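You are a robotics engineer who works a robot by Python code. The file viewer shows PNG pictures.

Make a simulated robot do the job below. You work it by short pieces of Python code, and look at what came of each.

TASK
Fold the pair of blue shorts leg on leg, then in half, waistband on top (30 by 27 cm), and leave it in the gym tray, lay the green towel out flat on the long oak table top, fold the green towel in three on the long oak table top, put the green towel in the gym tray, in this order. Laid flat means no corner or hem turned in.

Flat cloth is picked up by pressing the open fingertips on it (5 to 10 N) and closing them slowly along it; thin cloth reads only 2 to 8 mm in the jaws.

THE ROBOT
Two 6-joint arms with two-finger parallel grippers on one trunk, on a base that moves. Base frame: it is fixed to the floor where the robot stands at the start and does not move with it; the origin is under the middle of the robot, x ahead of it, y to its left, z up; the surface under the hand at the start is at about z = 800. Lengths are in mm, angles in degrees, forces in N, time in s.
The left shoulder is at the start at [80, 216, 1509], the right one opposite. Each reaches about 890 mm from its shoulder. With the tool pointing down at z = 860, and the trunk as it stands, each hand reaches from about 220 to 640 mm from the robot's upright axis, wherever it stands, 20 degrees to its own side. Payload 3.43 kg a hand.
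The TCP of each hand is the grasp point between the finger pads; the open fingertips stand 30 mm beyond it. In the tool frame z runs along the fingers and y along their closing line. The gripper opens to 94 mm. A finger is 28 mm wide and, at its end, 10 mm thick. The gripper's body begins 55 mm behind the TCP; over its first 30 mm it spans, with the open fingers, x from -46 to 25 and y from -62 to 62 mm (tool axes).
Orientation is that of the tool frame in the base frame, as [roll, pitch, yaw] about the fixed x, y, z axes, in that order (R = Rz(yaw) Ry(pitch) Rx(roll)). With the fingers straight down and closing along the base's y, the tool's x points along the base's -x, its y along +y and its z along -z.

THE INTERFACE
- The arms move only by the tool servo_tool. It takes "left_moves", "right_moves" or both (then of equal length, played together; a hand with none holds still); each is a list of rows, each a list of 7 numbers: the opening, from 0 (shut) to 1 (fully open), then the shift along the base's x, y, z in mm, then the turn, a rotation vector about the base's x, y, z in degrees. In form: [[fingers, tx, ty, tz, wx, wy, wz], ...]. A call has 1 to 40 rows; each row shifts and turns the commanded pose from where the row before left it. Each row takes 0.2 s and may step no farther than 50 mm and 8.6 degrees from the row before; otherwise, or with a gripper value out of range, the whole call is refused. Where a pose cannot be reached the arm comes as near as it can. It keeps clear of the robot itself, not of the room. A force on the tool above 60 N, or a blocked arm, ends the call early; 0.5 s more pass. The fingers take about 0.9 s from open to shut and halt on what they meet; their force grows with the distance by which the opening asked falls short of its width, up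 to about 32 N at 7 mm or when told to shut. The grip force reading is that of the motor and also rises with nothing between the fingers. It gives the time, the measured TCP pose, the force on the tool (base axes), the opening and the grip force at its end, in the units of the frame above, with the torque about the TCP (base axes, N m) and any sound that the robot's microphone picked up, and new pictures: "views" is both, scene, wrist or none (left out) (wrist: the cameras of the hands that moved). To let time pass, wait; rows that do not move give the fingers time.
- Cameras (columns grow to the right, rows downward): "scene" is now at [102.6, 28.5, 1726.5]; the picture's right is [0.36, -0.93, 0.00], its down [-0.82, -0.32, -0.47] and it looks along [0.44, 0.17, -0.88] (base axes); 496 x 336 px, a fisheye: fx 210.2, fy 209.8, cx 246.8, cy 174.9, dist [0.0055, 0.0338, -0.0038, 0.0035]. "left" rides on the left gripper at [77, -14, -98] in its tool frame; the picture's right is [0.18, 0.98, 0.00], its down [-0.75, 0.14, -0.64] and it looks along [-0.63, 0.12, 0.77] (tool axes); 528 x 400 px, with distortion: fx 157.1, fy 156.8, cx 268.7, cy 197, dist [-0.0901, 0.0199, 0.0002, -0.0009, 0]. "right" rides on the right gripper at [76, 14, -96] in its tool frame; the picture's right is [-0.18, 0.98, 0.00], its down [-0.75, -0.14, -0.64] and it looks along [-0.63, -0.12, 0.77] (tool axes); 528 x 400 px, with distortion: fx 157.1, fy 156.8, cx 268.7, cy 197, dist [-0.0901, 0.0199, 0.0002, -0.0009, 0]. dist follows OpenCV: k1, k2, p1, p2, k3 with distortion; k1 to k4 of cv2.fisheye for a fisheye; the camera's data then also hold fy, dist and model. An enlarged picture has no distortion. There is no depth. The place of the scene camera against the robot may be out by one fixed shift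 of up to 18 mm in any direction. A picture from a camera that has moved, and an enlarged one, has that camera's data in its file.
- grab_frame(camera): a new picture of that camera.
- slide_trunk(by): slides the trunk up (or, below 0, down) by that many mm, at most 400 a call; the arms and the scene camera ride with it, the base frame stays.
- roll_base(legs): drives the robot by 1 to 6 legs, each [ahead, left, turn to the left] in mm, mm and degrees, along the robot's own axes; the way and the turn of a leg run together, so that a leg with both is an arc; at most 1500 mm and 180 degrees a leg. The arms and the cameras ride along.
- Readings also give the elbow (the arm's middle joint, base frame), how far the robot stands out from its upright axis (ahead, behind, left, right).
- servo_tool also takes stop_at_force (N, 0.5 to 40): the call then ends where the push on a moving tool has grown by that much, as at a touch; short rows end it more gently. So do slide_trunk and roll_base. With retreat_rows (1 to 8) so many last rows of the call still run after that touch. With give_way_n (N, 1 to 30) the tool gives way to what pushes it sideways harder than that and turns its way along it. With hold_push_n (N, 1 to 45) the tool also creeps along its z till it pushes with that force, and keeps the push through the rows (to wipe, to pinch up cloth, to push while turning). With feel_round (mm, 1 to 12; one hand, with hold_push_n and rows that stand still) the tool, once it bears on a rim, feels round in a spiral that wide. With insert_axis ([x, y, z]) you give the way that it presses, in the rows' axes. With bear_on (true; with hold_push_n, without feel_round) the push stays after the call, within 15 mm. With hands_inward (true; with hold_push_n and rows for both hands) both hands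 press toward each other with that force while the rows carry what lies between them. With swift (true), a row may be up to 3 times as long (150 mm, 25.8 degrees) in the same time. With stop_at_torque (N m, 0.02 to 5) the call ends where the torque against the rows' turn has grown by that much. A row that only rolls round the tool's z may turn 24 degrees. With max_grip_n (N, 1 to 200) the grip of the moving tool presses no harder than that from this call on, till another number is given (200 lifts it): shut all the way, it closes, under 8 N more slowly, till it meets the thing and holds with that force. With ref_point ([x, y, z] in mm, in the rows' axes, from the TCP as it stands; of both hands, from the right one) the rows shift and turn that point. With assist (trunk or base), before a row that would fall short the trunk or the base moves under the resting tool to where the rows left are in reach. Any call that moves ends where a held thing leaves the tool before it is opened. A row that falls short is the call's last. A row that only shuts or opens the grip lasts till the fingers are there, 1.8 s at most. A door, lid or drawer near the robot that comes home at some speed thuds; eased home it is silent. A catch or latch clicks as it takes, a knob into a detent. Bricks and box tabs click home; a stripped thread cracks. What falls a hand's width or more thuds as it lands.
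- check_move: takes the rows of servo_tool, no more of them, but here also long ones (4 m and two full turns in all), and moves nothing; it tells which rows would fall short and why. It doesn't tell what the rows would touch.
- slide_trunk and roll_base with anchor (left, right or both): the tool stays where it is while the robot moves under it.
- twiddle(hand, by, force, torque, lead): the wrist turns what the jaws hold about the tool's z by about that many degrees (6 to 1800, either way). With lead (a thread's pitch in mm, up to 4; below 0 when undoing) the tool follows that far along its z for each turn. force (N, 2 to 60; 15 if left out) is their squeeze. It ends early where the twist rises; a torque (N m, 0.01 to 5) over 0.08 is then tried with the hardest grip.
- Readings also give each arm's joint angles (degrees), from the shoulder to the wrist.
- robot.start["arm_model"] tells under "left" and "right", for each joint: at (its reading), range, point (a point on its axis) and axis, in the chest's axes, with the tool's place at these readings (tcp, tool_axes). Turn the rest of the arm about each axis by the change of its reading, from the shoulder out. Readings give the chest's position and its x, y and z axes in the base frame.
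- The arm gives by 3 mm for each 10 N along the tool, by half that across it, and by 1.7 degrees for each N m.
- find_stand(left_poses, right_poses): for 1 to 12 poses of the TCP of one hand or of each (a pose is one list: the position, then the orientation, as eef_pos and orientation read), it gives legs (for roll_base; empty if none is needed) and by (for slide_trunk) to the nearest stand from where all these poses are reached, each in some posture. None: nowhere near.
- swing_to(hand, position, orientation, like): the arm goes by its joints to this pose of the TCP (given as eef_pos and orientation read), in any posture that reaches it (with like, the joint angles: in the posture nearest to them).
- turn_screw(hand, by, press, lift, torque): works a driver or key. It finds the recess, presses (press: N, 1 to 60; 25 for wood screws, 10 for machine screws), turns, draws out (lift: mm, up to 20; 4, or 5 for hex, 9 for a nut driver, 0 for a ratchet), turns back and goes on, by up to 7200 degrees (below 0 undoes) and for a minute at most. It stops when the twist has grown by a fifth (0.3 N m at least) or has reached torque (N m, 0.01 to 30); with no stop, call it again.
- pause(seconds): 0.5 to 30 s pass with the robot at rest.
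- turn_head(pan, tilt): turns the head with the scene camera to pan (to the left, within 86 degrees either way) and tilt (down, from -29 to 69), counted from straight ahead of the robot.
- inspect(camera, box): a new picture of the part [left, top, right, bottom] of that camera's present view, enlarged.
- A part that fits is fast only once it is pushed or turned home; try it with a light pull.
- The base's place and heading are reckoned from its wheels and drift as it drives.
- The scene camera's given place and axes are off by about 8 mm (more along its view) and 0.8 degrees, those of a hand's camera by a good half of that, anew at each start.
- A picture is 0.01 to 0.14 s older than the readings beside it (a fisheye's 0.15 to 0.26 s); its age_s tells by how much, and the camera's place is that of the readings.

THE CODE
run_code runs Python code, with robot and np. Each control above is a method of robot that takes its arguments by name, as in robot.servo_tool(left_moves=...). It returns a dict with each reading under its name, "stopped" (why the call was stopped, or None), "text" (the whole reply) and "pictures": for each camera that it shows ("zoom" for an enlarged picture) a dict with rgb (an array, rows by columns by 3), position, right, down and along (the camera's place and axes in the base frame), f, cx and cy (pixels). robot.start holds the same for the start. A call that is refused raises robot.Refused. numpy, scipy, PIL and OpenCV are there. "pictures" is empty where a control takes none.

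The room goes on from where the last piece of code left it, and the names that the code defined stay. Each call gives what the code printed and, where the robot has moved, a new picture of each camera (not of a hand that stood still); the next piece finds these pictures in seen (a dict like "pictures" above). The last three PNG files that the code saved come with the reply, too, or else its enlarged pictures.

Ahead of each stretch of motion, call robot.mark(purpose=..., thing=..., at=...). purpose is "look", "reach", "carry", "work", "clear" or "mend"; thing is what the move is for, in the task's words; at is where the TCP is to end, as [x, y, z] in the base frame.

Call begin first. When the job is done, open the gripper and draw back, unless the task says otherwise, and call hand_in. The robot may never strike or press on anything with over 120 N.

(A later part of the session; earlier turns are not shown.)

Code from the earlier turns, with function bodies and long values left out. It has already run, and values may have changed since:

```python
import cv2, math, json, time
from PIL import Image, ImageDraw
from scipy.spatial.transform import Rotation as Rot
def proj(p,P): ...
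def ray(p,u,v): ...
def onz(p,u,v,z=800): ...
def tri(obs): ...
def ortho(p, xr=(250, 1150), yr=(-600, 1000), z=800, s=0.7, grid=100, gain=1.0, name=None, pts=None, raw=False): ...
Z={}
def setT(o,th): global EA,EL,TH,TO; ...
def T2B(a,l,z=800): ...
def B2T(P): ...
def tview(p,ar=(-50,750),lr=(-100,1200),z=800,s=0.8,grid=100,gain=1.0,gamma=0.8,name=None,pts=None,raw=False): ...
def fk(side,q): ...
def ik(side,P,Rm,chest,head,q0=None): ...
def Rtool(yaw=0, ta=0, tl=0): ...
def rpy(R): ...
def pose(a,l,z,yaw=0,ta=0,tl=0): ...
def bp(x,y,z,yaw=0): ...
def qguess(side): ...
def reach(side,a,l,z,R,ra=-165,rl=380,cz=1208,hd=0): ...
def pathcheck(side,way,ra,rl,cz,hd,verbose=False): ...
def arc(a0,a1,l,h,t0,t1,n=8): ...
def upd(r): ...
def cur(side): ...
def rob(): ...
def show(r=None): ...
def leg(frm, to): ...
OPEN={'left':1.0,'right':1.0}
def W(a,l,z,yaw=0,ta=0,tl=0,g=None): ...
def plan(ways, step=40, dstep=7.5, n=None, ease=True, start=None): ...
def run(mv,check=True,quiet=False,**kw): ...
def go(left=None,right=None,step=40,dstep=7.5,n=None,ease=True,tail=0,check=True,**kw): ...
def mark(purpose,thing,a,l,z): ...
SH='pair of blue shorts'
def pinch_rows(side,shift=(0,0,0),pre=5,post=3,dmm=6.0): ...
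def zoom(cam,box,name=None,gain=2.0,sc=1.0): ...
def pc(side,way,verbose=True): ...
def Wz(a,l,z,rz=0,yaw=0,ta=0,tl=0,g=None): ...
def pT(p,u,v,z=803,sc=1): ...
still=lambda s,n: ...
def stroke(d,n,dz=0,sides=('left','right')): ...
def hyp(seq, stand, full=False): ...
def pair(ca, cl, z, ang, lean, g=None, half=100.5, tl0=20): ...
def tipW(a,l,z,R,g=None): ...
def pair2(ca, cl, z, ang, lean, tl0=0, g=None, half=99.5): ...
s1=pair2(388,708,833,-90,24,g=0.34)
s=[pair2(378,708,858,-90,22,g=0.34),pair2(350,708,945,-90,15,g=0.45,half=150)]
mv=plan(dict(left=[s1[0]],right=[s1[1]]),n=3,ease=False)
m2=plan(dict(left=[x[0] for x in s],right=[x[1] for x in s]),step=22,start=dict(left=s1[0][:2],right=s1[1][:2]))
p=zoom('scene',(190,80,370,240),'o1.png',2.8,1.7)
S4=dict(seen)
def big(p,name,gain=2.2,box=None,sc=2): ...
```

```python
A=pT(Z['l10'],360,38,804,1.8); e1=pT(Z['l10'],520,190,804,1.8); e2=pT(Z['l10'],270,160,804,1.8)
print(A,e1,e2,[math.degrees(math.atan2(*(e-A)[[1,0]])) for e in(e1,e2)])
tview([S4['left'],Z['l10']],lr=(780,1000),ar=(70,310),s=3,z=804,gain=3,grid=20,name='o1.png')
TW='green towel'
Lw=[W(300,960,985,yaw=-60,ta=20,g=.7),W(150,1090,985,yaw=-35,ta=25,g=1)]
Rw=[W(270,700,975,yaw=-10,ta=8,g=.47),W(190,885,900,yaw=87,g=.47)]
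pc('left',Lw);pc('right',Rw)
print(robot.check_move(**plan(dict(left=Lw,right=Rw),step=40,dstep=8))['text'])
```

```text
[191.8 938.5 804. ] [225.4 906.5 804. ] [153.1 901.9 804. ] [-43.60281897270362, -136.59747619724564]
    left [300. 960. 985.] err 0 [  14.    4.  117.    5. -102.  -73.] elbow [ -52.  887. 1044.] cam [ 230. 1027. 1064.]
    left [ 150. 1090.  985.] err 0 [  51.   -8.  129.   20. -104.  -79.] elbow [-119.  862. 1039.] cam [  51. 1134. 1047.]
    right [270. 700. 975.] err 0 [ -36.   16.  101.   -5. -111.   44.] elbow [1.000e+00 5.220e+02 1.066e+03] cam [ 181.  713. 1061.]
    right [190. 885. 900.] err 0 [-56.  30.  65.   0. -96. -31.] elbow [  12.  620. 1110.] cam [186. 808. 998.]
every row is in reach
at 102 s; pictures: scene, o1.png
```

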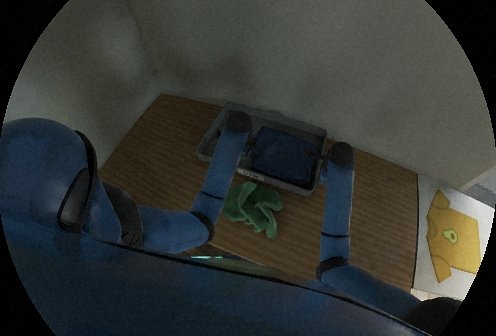

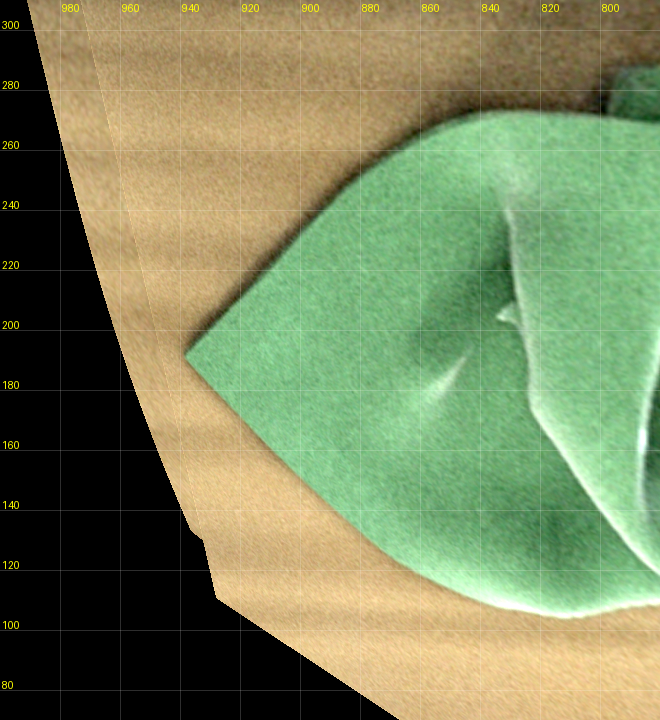

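```python
mark('reach',TW,192,900,835)
Rw=[W(275,700,975,yaw=-12,ta=8,g=.47),W(192,895,895,yaw=90,g=.47)]
r=go(left=Lw,right=Rw,step=42,dstep=8.3)
p=zoom('right',(150,50,380,230),'o1.png',2.6,1.5)
tview([robot.grab_frame(camera='right')['pictures']['right'],p],lr=(780,1000),ar=(70,310),s=3,z=804,gain=2.6,grid=20,name='o2.png')
```

```text
stopped: None | t 108.2
  left T [ 149.8 1089.6  984.6] z [ 0.42  0.   -0.91] y [0.52 0.82 0.25] F [0.5, 1.5, 1.7] w 92.8 g 0.0 q [  51.   -8.  129.   20. -104.  -79.]
  right T [191.3 895.  895.5] z [-0.  0. -1.] y [-1. -0.  0.] F [-0.4, -0.2, 1.7] w 44.9 g 0.0 q [-56.  32.  62.   0. -94. -33.]
  robot T [-1.895e+02  6.561e+02  3.000e-01] chest 1403.2
at 108 s; pictures: scene, right, left, o1.png, o2.png
```

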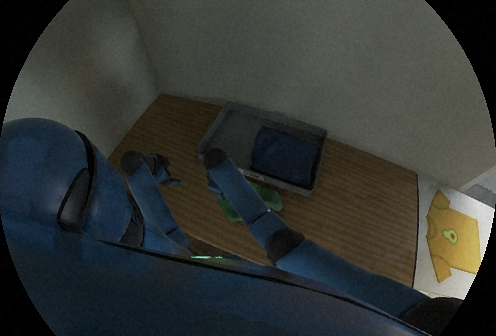

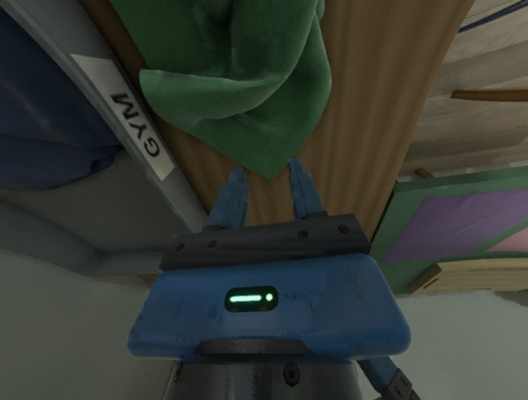

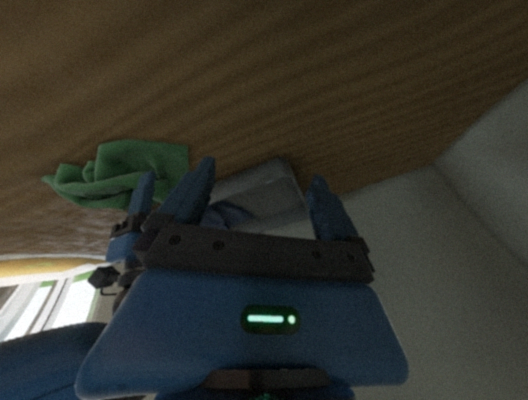

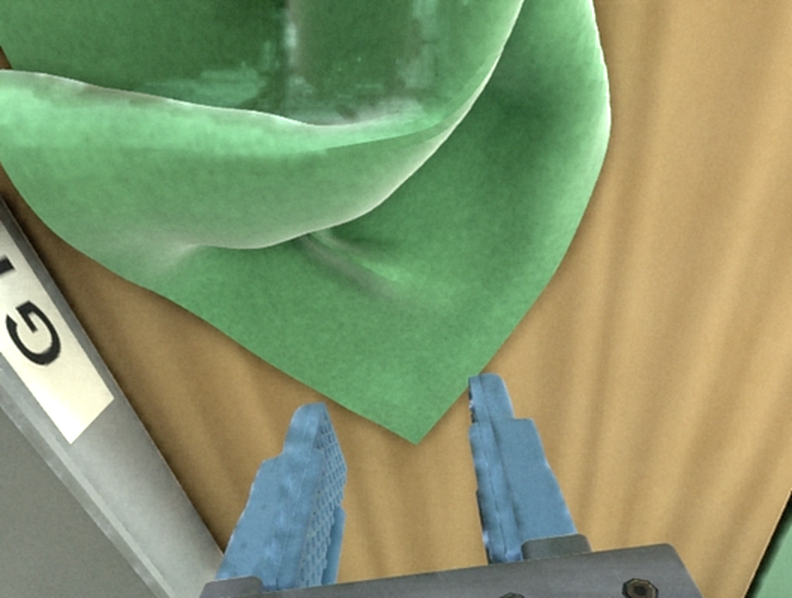

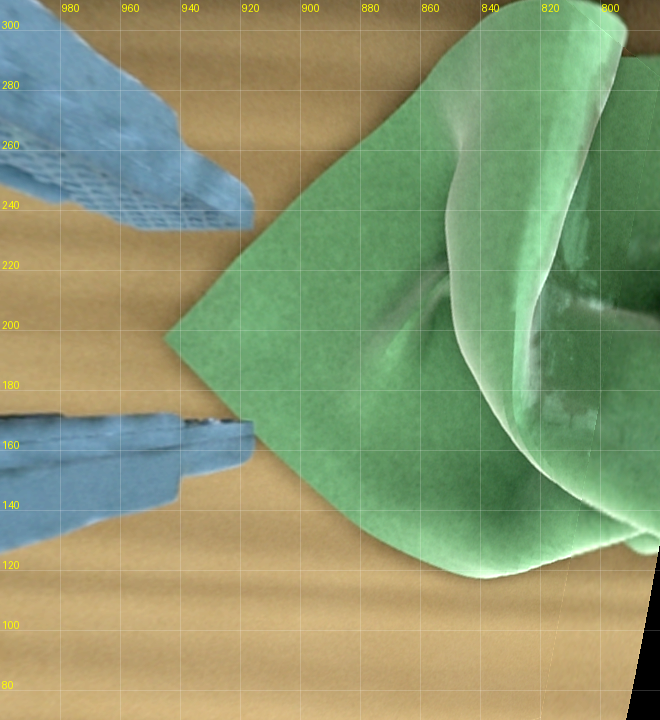

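```python
r=go(right=[W(195,908,839,yaw=90)],step=22,quiet=True)
r=run(dict(right_moves=pinch_rows('right',(0,-4,0),pre=5,dmm=5.2)),check=False,hold_push_n=7)
p=zoom('right',(170,80,360,220),'o1.png',2.6,1.3)
```

```text
stopped: None | t 117.4
  left T [ 149.7 1089.7  984.8] z [ 0.42  0.   -0.91] y [0.52 0.82 0.25] F [1.1, 0.5, 1.0] w 92.8 g 0.0 q [  51.   -8.  129.   20. -104.  -79.]
  right T [195.7 906.7 834.1] z [-0.  0. -1.] y [-1.  0.  0.] F [0.4, 2.1, 6.2] w 5.5 g 5.5 q [-57.  38.  41.   0. -78. -33.]
  robot T [-1.895e+02  6.562e+02  3.000e-01] chest 1403.2
at 117 s; pictures: scene, right, o1.png
```

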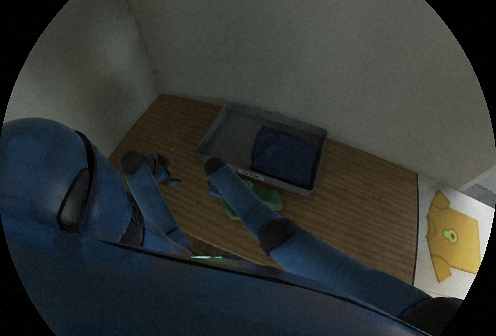

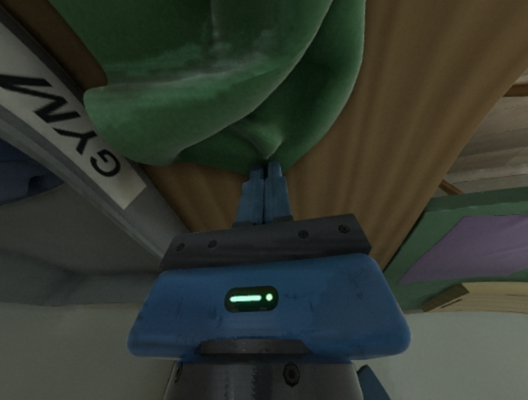

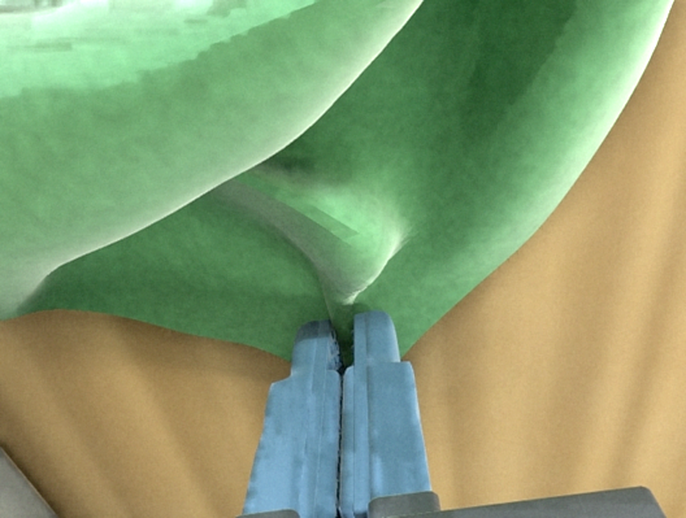

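```python
r=run(dict(right_moves=[[0,0,0,2,0,0,0],[0,0,0,0,0,0,0],[0,0,0,0,0,0,0]]),check=False,max_grip_n=28)
print(r['text'])
```

```text
stopped: None | t 118.1
  left T [ 149.6 1089.6  984.8] z [ 0.42  0.   -0.91] y [0.52 0.82 0.25] F [1.1, 0.5, 1.0] w 92.8 g 0.1 q [  51.   -8.  129.   20. -104.  -79.]
  right T [195.1 904.6 834.3] z [ 0.    0.01 -1.  ] y [-1.  0. -0.] F [0.3, 2.8, 3.5] w 3.5 g 28.3 q [-56.  37.  43.   0. -79. -33.]
  robot T [-1.895e+02  6.561e+02  3.000e-01] chest 1403.2
clock: 118.1
left_eef_pos: [802.4, 761.7, 984.8]
left_orientation: [164.8, 20.1, 127.7]
left_ft_force: [1.1, 0.5, 1.0]
left_mean force: [1.07, 0.49, 1.03]
left_wrist_torque: [-0.03, 0.06, -0.07]
left_gripper_width: 92.8
left_grip_force: 0.1
left_joint angles: [51.0, -8.2, 0.0, 129.1, 19.7, -103.7, -78.8]
left_elbow: [485.0, 608.0, 1039.0]
right_eef_pos: [799.8, 571.2, 834.3]
right_orientation: [-180.0, 0.3, -104.7]
right_ft_force: [0.3, 2.8, 3.5]
right_mean force: [-0.07, 2.83, 3.71]
right_wrist_torque: [-0.07, -0.12, 0.01]
right_gripper_width: 3.5
right_grip_force: 28.3
right_joint angles: [-56.5, 36.7, 0.0, 42.6, 0.1, -79.0, -33.1]
right_elbow: [574.0, 365.0, 1135.0]
right joints allow a turn about the tool's z of: [200.0, -140.0]
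trunk travel left (down, up): [-735.0, 105.0]
robot x, y, heading: [365.0, 427.7, -14.3]
stands out: [440.0, 400.0, 490.0, 350.0]
chest position: [366.8, 427.8, 1403.2]
chest axes: [[0.9695, -0.2453, 0.0002], [0.2453, 0.9695, 0.0], [-0.0002, 0.0001, 1.0]]
head pan, tilt: [21.4, 62.1]
at 118 s; pictures: scene
```

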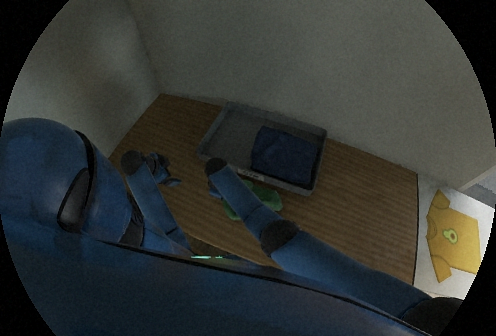

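```python
mark('work',TW,-70,300,1230)
Rw=[Wz(190,870,935,80,ta=10),Wz(195,740,1040,35,ta=35),Wz(240,560,1130,-25,ta=58)]
pc('right',Rw)
r=go(right=Rw,step=36,dstep=8)
r=robot.slide_trunk(by=105); show(r)
p=zoom('scene',(200,110,380,290),'o1.png',2.6,1.7)
```

```text
right [190. 870. 935.] err 0 [-53.  23.  83.   4. -97. -26.] elbow [  -4.  582. 1084.] cam [ 174.  779. 1018.]
    right [ 195.  740. 1040.] err 0 [-48.   0. 128.  -8. -94.  10.] elbow [ -83.  469. 1041.] cam [  97.  672. 1076.]
    right [ 240.  560. 1130.] err 0 [ -45.   -2.  138.  -54. -100.   42.] elbow [ -94.  456. 1040.] cam [ 128.  612. 1117.]
stopped: None | t 122.9
  left T [ 150.3 1090.2  985. ] z [ 0.42  0.   -0.91] y [0.52 0.82 0.24] F [-0.8, 0.5, 2.0] w 92.8 g 0.1 q [  51.   -8.  129.   20. -104.  -79.]
  right T [ 239.6  559.  1128.8] z [ 0.77 -0.36 -0.53] y [0.43 0.9  0.01] F [0.1, 2.7, -0.4] w 2.4 g 24.6 q [ -45.   -3.  138.  -54. -100.   43.]
  robot T [-1.895e+02  6.561e+02  3.000e-01] chest 1403.2
stopped: None | t 124.9
  left T [ 149.6 1089.9 1089.2] z [ 0.42  0.   -0.91] y [0.52 0.82 0.25] F [-1.2, 0.9, -0.7] w 92.8 g 0.0 q [  51.   -8.  129.   20. -104.  -79.]
  right T [ 239.3  559.  1232.7] z [ 0.77 -0.36 -0.54] y [0.42 0.91 0.01] F [-0.5, 4.0, 0.6] w 2.4 g 24.5 q [ -45.   -3.  138.  -54. -100.   43.]
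  robot T [-1.896e+02  6.561e+02  3.000e-01] chest 1508.0
at 125 s; pictures: scene, right, left, o1.png
```

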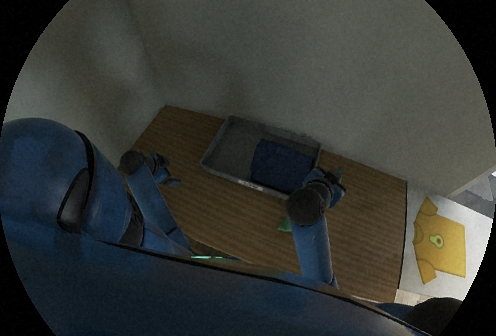

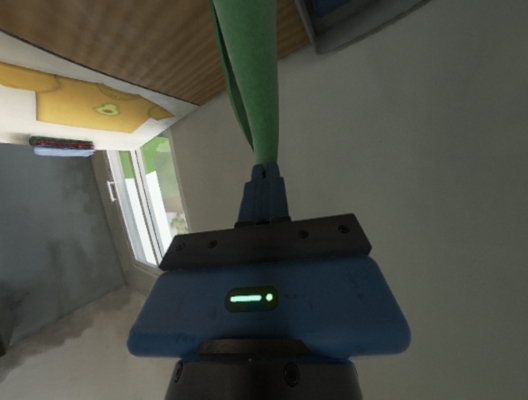

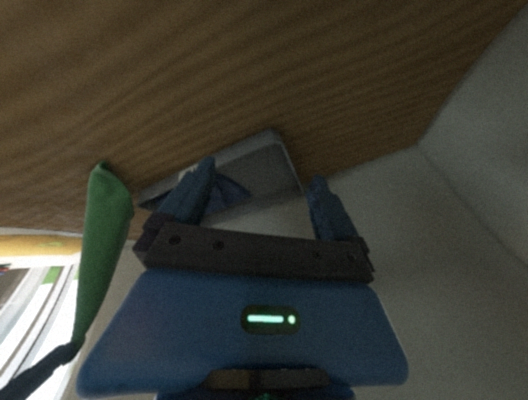

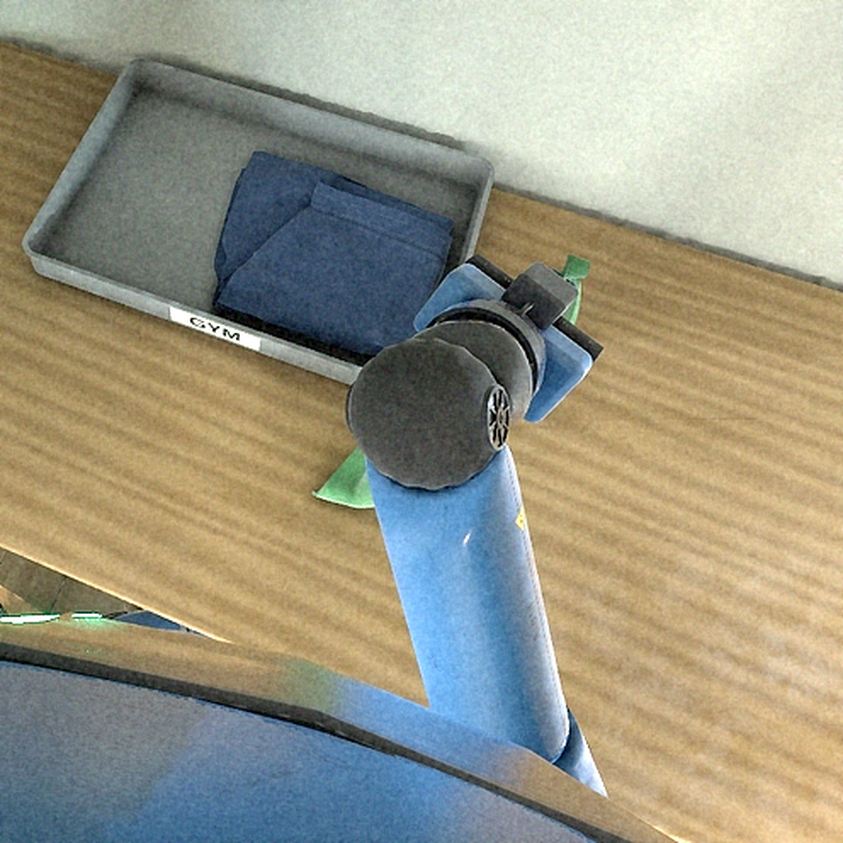

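```python
r=robot.roll_base(legs=[leg(rob(),(-560,390,0))]); show(r)
pl=zoom('left',(0,110,200,360),'o1.png',3,1.7)
pr=zoom('right',(130,0,400,200),'o2.png',2.6,1.5)
p=zoom('scene',(220,140,380,300),'o3.png',2.6,1.5)
```

```text
stopped: None | t 131.5
  left T [-208.5  819.4 1088.7] z [ 0.42 -0.   -0.91] y [0.53 0.81 0.24] F [-1.1, 1.1, 2.0] w 92.8 g 0.1 q [  51.   -8.  129.   20. -104.  -79.]
  right T [-125.9  287.7 1232.8] z [ 0.76 -0.37 -0.54] y [0.44 0.9  0.  ] F [-0.1, 3.2, 0.2] w 2.4 g 24.4 q [ -45.   -3.  138.  -54. -100.   43.]
  robot T [-5.520e+02  3.903e+02 -3.000e-01] chest 1508.0
at 133 s; pictures: scene, right, left, o1.png, o2.png, o3.png
```

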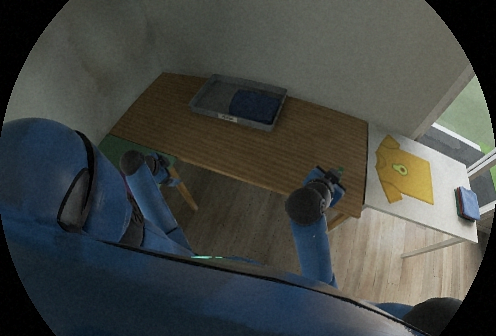

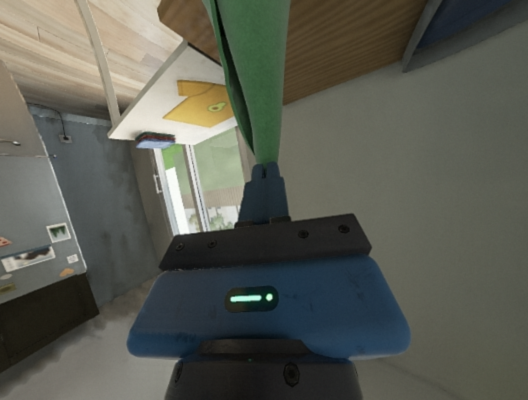

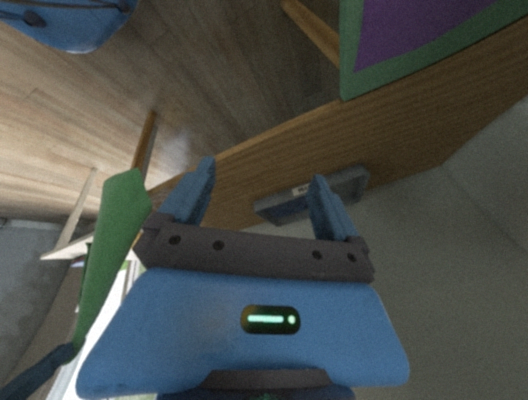

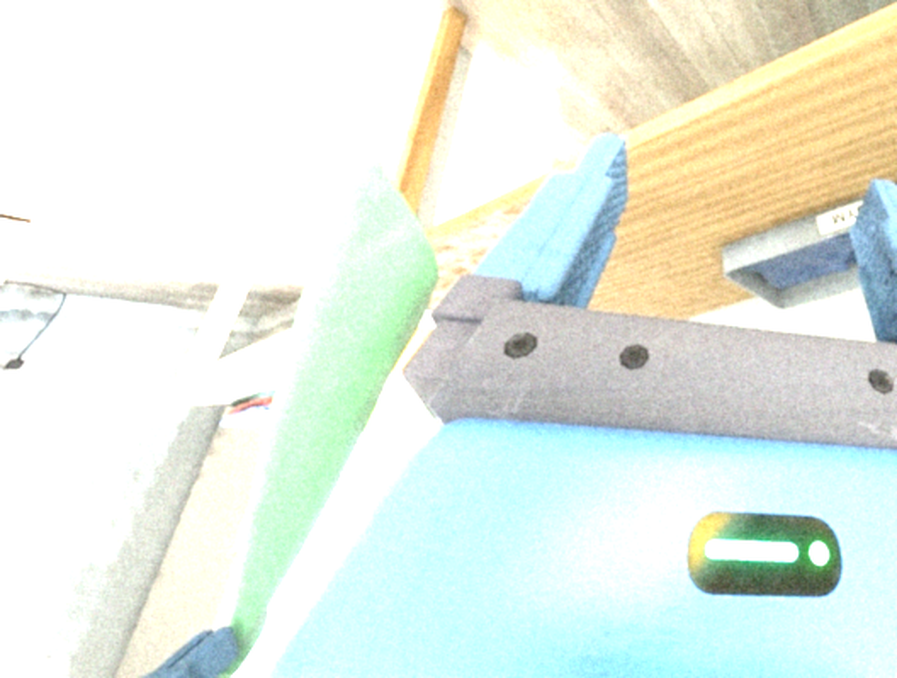

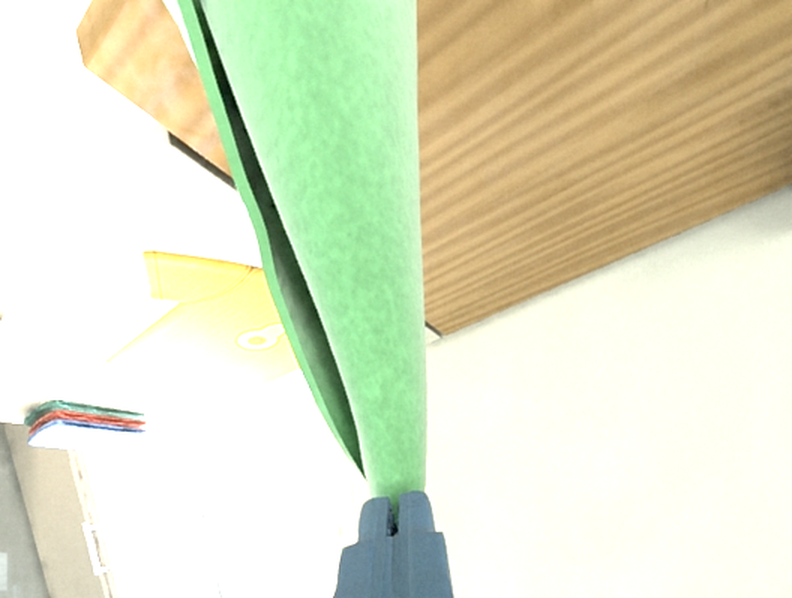

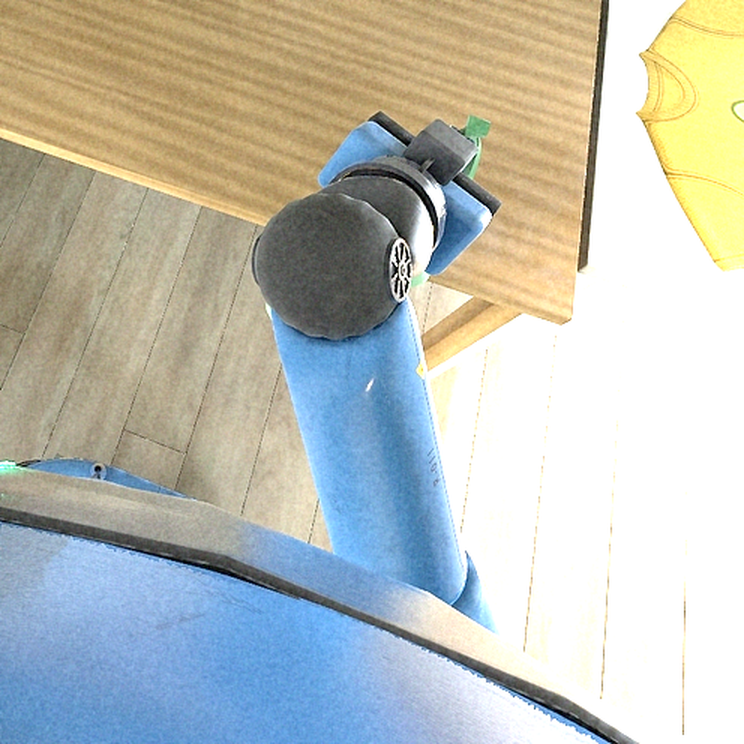

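```python
pl=zoom('left',(50,150,170,360),'o1.png',1.3,1.8)
tipR=cur('right')[0]+30*cur('right')[1][:,2]
def onvert(p,u,v,base):
    d=ray(p,u,v); o=p['position']; t=((base-o)[:2]@d[:2])/(d[:2]@d[:2]); return np.round(B2T(o+t*d))
print(np.round(B2T(tipR)))
for uv in [(137,168),(105,177),(152,205),(78,345)]: print(uv,onvert(seen['left'],*uv,tipR))
pr=zoom('right',(170,0,330,120),'o2.png',1.8,1.5)
```

```text
[-103.  277. 1217.]
(137, 168) [-75. 289. 715.]
(105, 177) [-146.  264.  785.]
(152, 205) [-16. 326. 862.]
(78, 345) [ -94.  280. 1217.]
at 136 s; pictures: o1.png, o2.png
```

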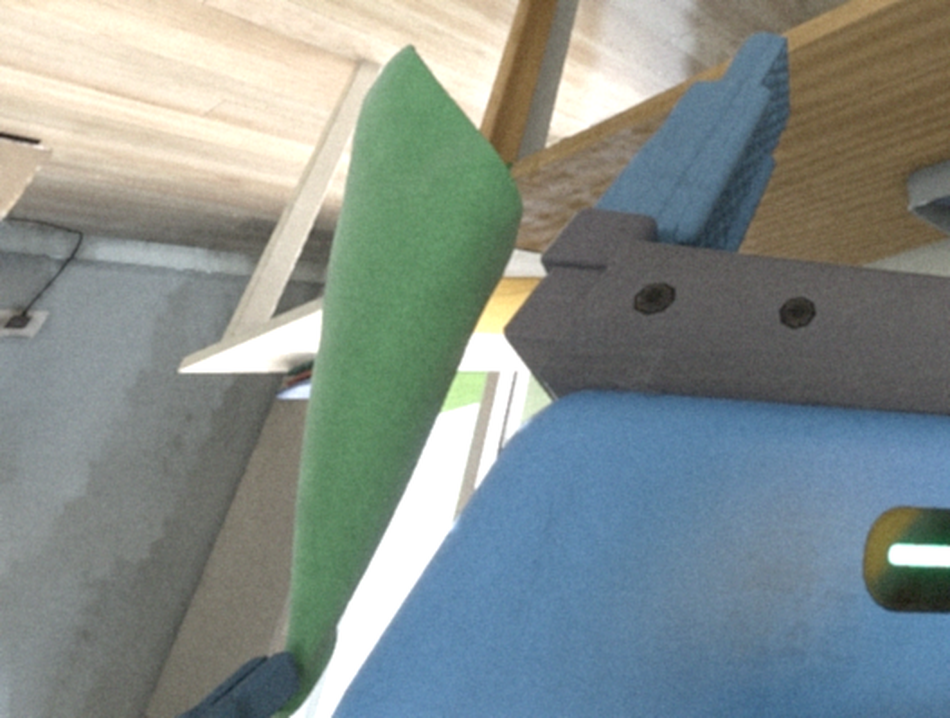

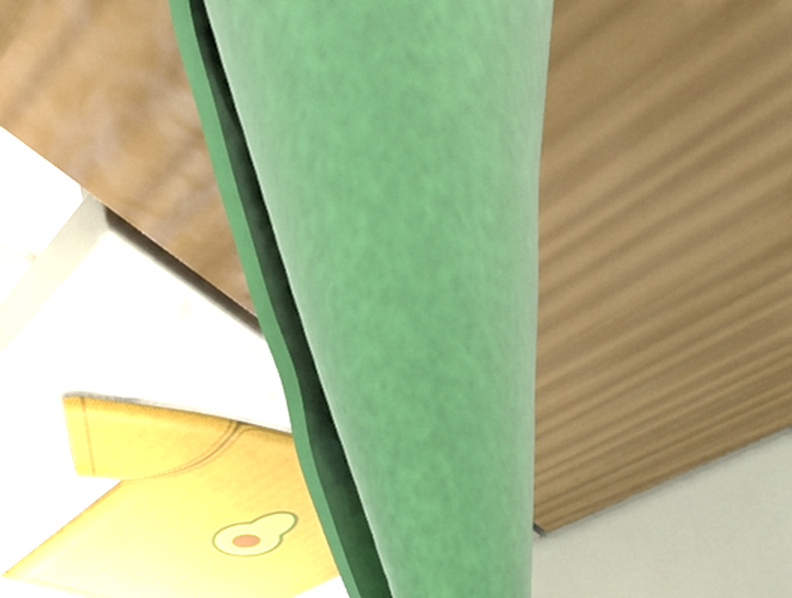

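```python
mark('reach',TW,-130,400,960)
def Rz_(rz,ta,yaw=0): return Rot.from_euler('z',rz,degrees=True).as_matrix()@Rtool(yaw,ta)
Rw=[tipW(-103,290,1235,Rz_(25,60)),tipW(-103,300,1250,Rz_(75,62))]
Lw=[Wz(-200,730,1040,-45,ta=30),Wz(-170,600,1000,-75,ta=42)]
pc('right',Rw);pc('left',Lw)
r=go(left=Lw,right=Rw,step=36,dstep=7,tail=2)
pl=zoom('left',(130,0,400,240),'o1.png',1.6,1.7)
p=zoom('scene',(220,140,380,300),'o3.png',2.0,1.7)
```

```text
right [-127.  279. 1250.] err 22 [ -8. -15. 147.  18. -73. -14.] elbow [-529.  167. 1148.] cam [-238.  227. 1232.]
    right [-110.  274. 1264.] err 0 [  13.    7.  130.   69. -109.  -46.] elbow [-394.  155. 1153.] cam [-142.  156. 1242.]
    left [-200.  730. 1040.] err 0 [  45.  -11.  120.   31. -107.  -80.] elbow [-494.  583. 1145.] cam [-282.  812. 1086.]
    left [-170.  600. 1000.] err 0 [  26.  -10.  108.   42. -103.  -92.] elbow [-494.  594. 1145.] cam [-202.  719. 1021.]
NOT RUN: right hand would fall short: row 5, 6, 7, 8, 9, 10, 11, 12, 13, 14, 15, 16 (row 5: joint 3 at its end (1 is at the shoulder); short by 3.0 mm and 6.0 degrees; another posture of the arm reaches the last pose; with assist the robot looks for a place from which the rows are in reach)
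Traceback (most recent call last):
  File "code58", line 7, in <module>
    r=go(left=Lw,right=Rw,step=36,dstep=7,tail=2)
  File "code12", line 55, in go
    return run(mv,check,**kw)
  File "code12", line 42, in run
    print('NOT RUN:',c['text']); raise RuntimeError('falls short')
                                 ^^^^^^^^^^^^^^^^^^^^^^^^^^^^^^^^^
RuntimeError: falls short
at 137 s; pictures: scene
```

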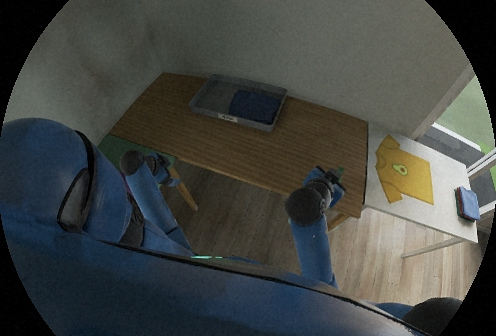

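```python
Rw=[tipW(-45,295,1285,Rz_(15,64)),tipW(-30,320,1325,Rz_(70,72))]
Lw=[Wz(-160,730,1085,-42,ta=35),Wz(-95,610,1075,-70,ta=50)]
pc('right',Rw);pc('left',Lw)
r=go(left=Lw,right=Rw,step=36,dstep=7,tail=2)
pl=zoom('left',(130,0,400,240),'o1.png',1.6,1.7)
p=zoom('scene',(220,120,380,280),'o3.png',2.0,1.7)
```

```text
right [ -71.  288. 1298.] err 4 [-17.  -1. 147.  -1. -82.   1.] elbow [-447.  182. 1145.] cam [-189.  256. 1272.]
    right [ -40.  293. 1334.] err 0 [ 10.  18. 124.  71. -98. -39.] elbow [-331.  149. 1174.] cam [ -80.  183. 1291.]
    left [-160.  730. 1085.] err 0 [  43.   -6.  122.   37. -108.  -70.] elbow [-470.  607. 1144.] cam [-249.  810. 1121.]
    left [ -95.  610. 1075.] err 0 [  26.    1.  107.   52. -105.  -80.] elbow [-433.  624. 1146.] cam [-138.  727. 1079.]
NOT RUN: right hand would fall short: row 6, 7, 8, 9 (row 6: joint 3 at its end (1 is at the shoulder); short by 11.0 mm and 6.0 degrees; another posture of the arm reaches the last pose; with assist the robot looks for a place from which the rows are in reach)
Traceback (most recent call last):
  File "code59", line 5, in <module>
    r=go(left=Lw,right=Rw,step=36,dstep=7,tail=2)
  File "code12", line 55, in go
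    return run(mv,check,**kw)
  File "code12", line 42, in run
    print('NOT RUN:',c['text']); raise RuntimeError('falls short')
                                 ^^^^^^^^^^^^^^^^^^^^^^^^^^^^^^^^^
RuntimeError: falls short
at 140 s; pictures: scene
```

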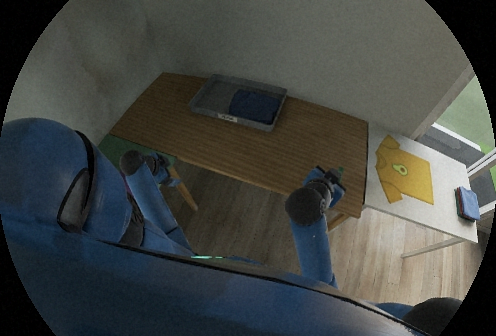

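```python
Rw=[tipW(-10,295,1285,Rz_(10,64)),tipW(0,320,1325,Rz_(70,72))]
Lw=[Wz(-145,730,1085,-42,ta=35),Wz(-65,610,1075,-70,ta=50)]
pc('right',Rw);pc('left',Lw)
r=go(left=Lw,right=Rw,step=36,dstep=7,tail=2)
pl=zoom('left',(130,0,400,240),'o1.png',1.6,1.7)
p=zoom('scene',(220,120,380,280),'o3.png',2.0,1.7)
```

```text
right [ -37.  290. 1298.] err 0 [-19.   3. 142.  -7. -81.   5.] elbow [-419.  192. 1148.] cam [-157.  269. 1272.]
    right [ -10.  293. 1334.] err 0 [  9.  21. 118.  70. -97. -41.] elbow [-311.  148. 1183.] cam [ -50.  183. 1291.]
    left [-145.  730. 1085.] err 0 [  41.   -4.  120.   37. -107.  -68.] elbow [-461.  614. 1144.] cam [-234.  810. 1121.]
    left [ -65.  610. 1075.] err 0 [  24.    5.  102.   52. -103.  -79.] elbow [-408.  633. 1151.] cam [-108.  727. 1079.]
stopped: None | t 146.7
  left T [ -66.4  608.6 1075.9] z [ 0.26 -0.72 -0.64] y [0.94 0.34 0.  ] F [-4.1, 1.8, 1.3] w 92.8 g 0.0 q [  24.    5.  102.   52. -103.  -79.]
  right T [ -11.6  292.1 1334.6] z [ 0.33  0.89 -0.31] y [-0.94  0.34  0.  ] F [-2.6, 7.5, 4.6] w 2.4 g 24.4 q [  9.  21. 118.  70. -97. -41.]
  robot T [-5.522e+02  3.902e+02 -3.000e-01] chest 1508.1
at 148 s; pictures: scene, right, left, o1.png, o3.png
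```

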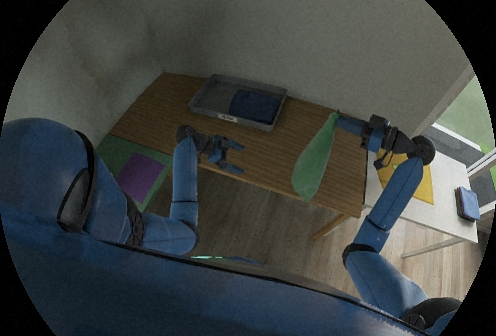

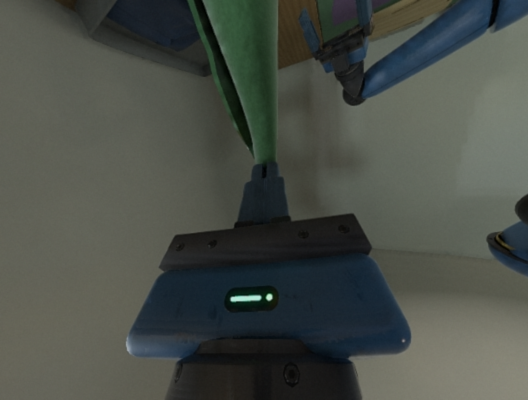

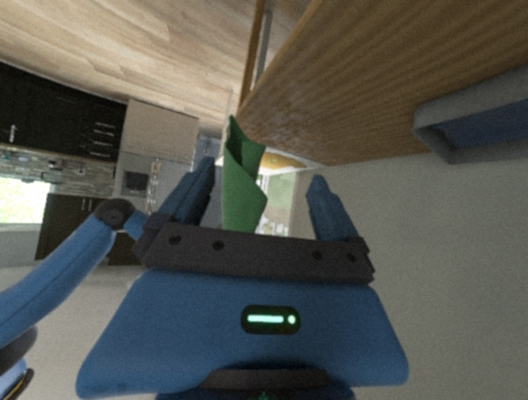

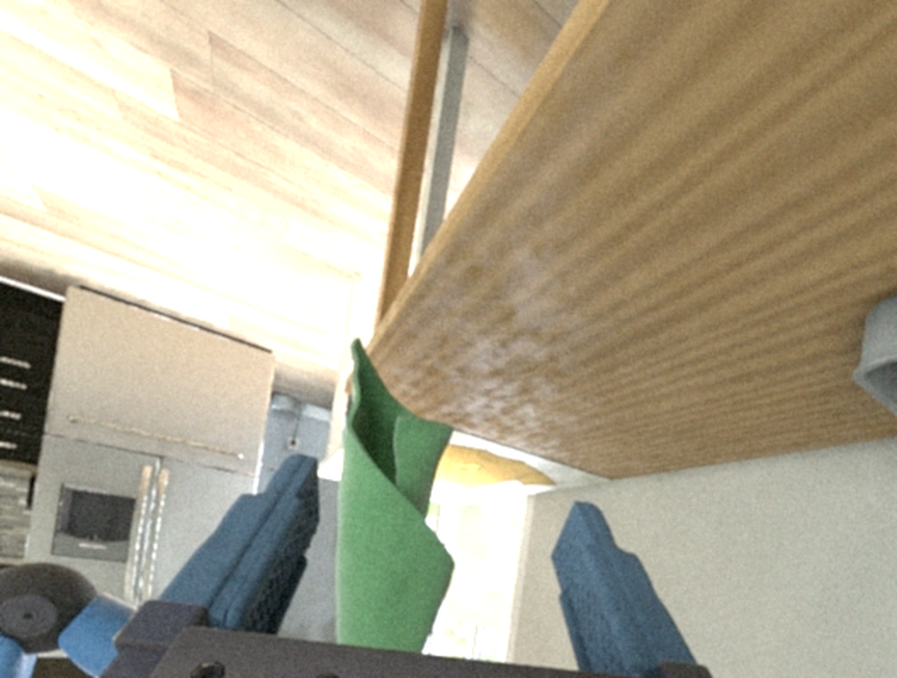

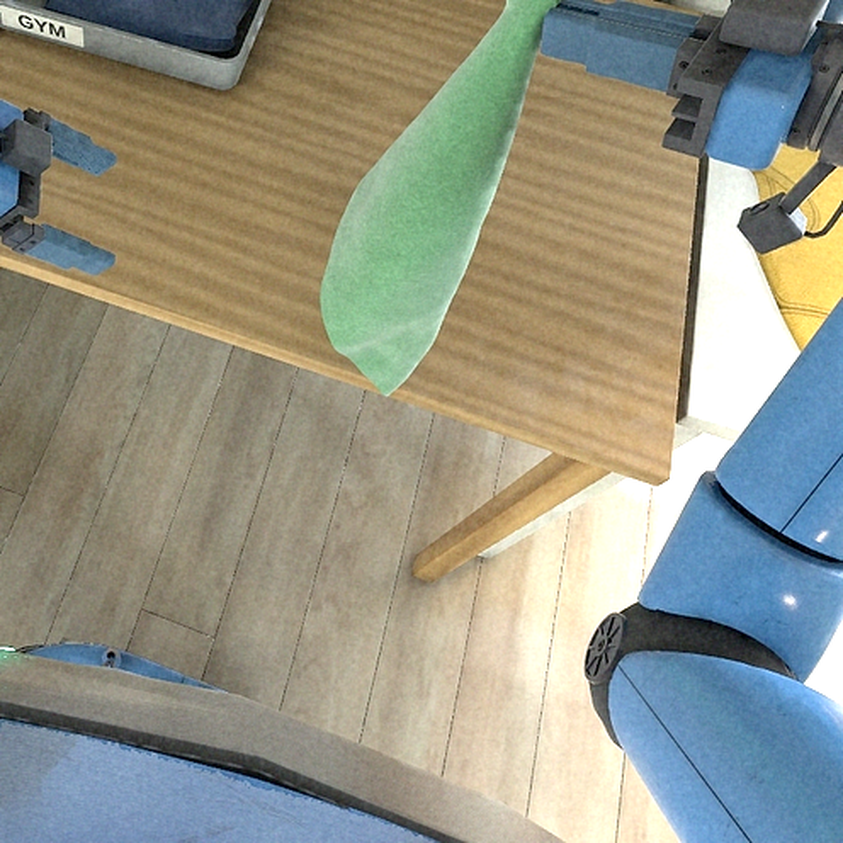

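```python
V1=zoom('left',(200,105,300,240),'o1.png',2.0,1.8)
V1r=zoom('right',(150,0,330,170),'o2.png',2.4,1.5)
V1s=zoom('scene',(275,100,365,205),'o3.png',1.8,1.7)
```

```text
at 151 s; pictures: o1.png, o2.png, o3.png
```

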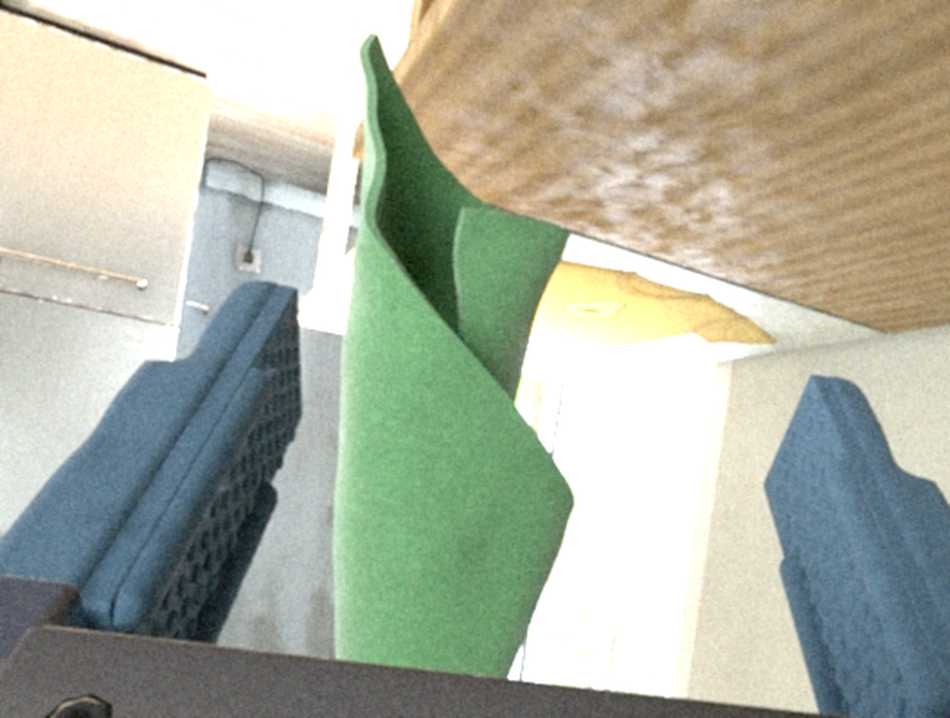

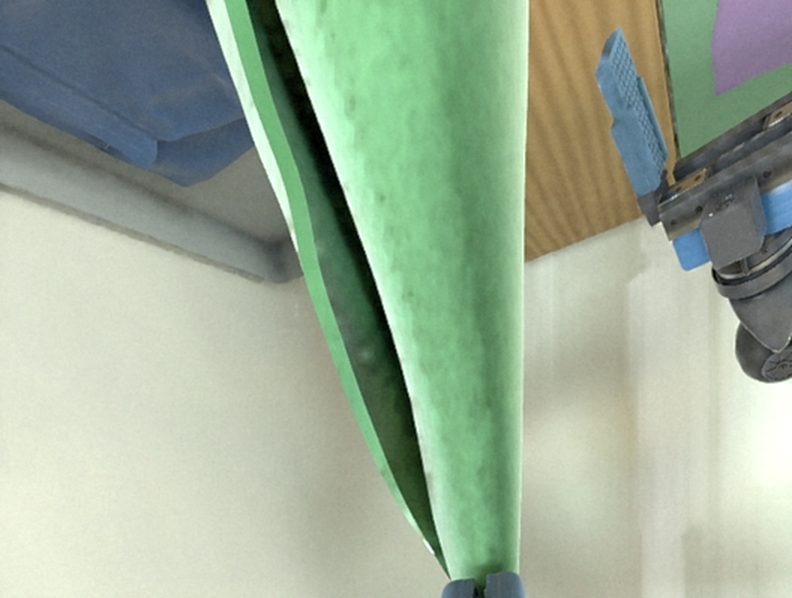

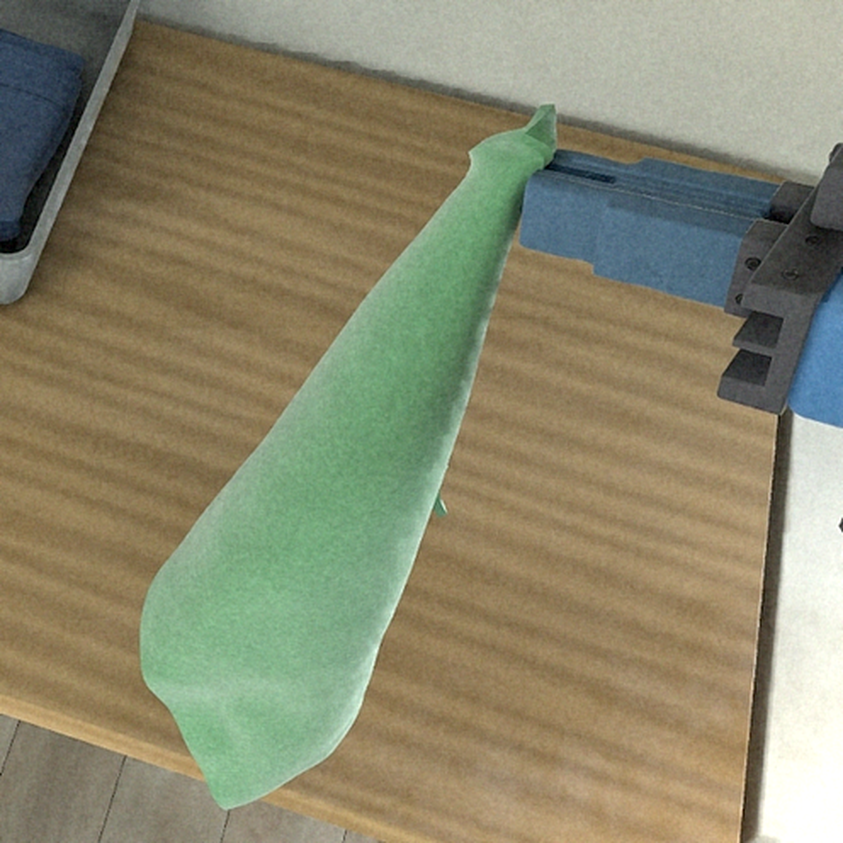

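```python
tipR=cur('right')[0]+30*cur('right')[1][:,2]
d=ray(V1s,443/1.7,514/1.7)
for z in (1130,1100,1070,1040,1010,980,950):
    X=V1s['position']+d*(z-V1s['position'][2])/d[2]
    print(np.round(B2T(X)),'dist',round(np.linalg.norm(X-tipR)),'left',np.round(proj(V1,X)*1.8),'right',np.round(proj(V1r,X)*1.5))
X,res=tri([(V1,372/1.8,37/1.8),(V1s,226/1.7,808/1.7)]); print('C',np.round(B2T(X)),res,np.linalg.norm(X-tipR))
print('tip',np.round(B2T(tipR)),np.round(proj(V1s,tipR)*1.7))
for uv in [(573,497),(462,210),(569,233),(362,220),(335,560)]: print(uv,onvert(V1,uv[0]/1.8,uv[1]/1.8,tipR))
V2s=zoom('scene',(305,145,345,185),'o3.png',1.8,1.5)
```

```text
[  -6.  281. 1130.] dist 199 left [394. 569.] right [  -33. -1500.]
[  16.  275. 1100.] dist 230 left [437. 519.] right [ -542. -2296.]
[  39.  268. 1070.] dist 264 left [477. 473.] right [-1313. -3502.]
[  61.  261. 1040.] dist 298 left [514. 429.] right [-2618. -5543.]
[  83.  254. 1010.] dist 333 left [549. 389.] right [-5305. -9747.]
[106. 247. 980.] dist 369 left [581. 351.] right [-14052. -23430.]
[128. 240. 950.] dist 405 left [612. 315.] right [-15000. -15000.]
C [-66. 308. 863.] [array([-3.8, -3.6]), array([ 1.5, -3.5])] 467.18777460765455
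tip [  -2.  319. 1325.] [536. 193.]
(573, 497) [  62.  351. 1077.]
(462, 210) [ -7. 317. 938.]
(569, 233) [ 44. 339. 941.]
(362, 220) [-55. 310. 955.]
(335, 560) [ -44.  311. 1125.]
at 151 s; pictures: o3.png
```

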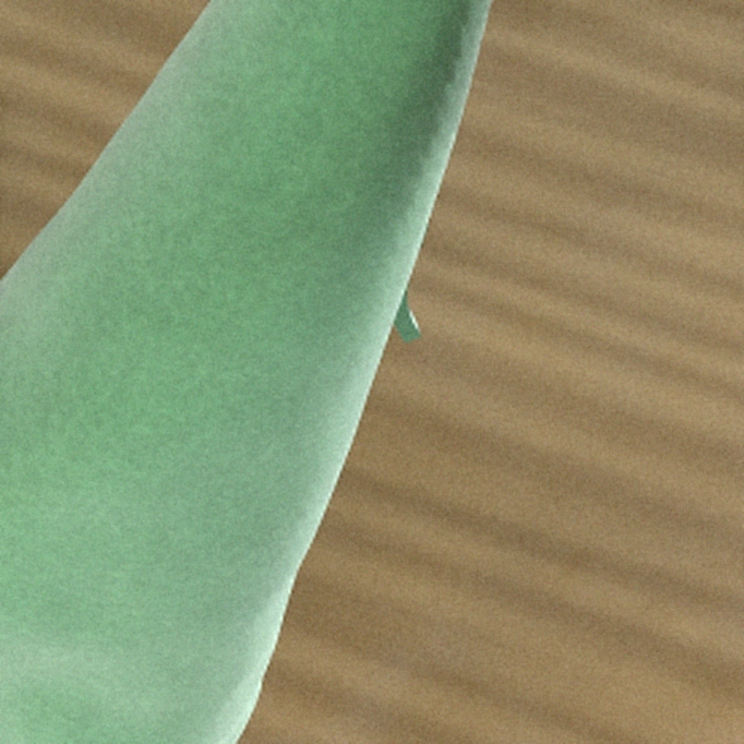

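```python
Rw=[tipW(25,325,1320,Rz_(38,71)),tipW(35,335,1315,Rz_(5,70))]
Bp=np.array([35-27,335-42,1088.])
def Lapp(B,az,back,ta=90,side=0,g=None,yaw=0):
    R=Rz_(az,ta,yaw); return (T2B(*B)-back*R[:,2]+side*R[:,1],R,g)
Lw=[Wz(-110,500,1085,-52,ta=68,g=.8),Lapp(Bp,-35,115,85,g=.6)]
pc('right',Rw);pc('left',Lw)
r=go(left=Lw,right=Rw,step=30,dstep=6,tail=3)
V2=zoom('left',(170,70,370,250),'o1.png',1.8,1.7)
V2s=zoom('scene',(255,100,365,225),'o3.png',1.8,1.7)
```

```text
right [   3.  308. 1330.] err 0 [ -3.  11. 133.  34. -79. -20.] elbow [-365.  179. 1160.] cam [ -90.  235. 1289.]
    right [   7.  333. 1325.] err 0 [-26.  11. 133. -20. -76.  13.] elbow [-379.  221. 1160.] cam [-111.  322. 1286.]
    left [-110.  500. 1085.] err 0 [ 11. -17. 116.  62. -68. -70.] elbow [-541.  593. 1151.] cam [-184.  594. 1050.]
    left [ -86.  359. 1098.] err 0 [-30. -16. 107.  38.  -7. -38.] elbow [-527.  638. 1150.] cam [-171.  419. 1030.]
stopped: stopped in row 7 (right hand): the held thing left the tool; the commanded pose is now the measured one | t 152.8
  left T [-111.1  503.2 1085.1] z [ 0.56 -0.73 -0.38] y [0.79 0.61 0.  ] F [-3.6, 0.0, 1.0] w 74.8 g 0.1 q [ 12. -17. 116.  62. -70. -71.]
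  right T [   1.8  307.6 1330. ] z [ 0.73  0.6  -0.32] y [-0.63  0.78  0.  ] F [-3.6, 6.9, 3.0] w 0.0 g 10.1 q [ -2.  12. 132.  36. -80. -21.]
  robot T [-5.522e+02  3.902e+02 -3.000e-01] chest 1508.1
at 154 s; pictures: scene, right, left, o1.png, o3.png
```

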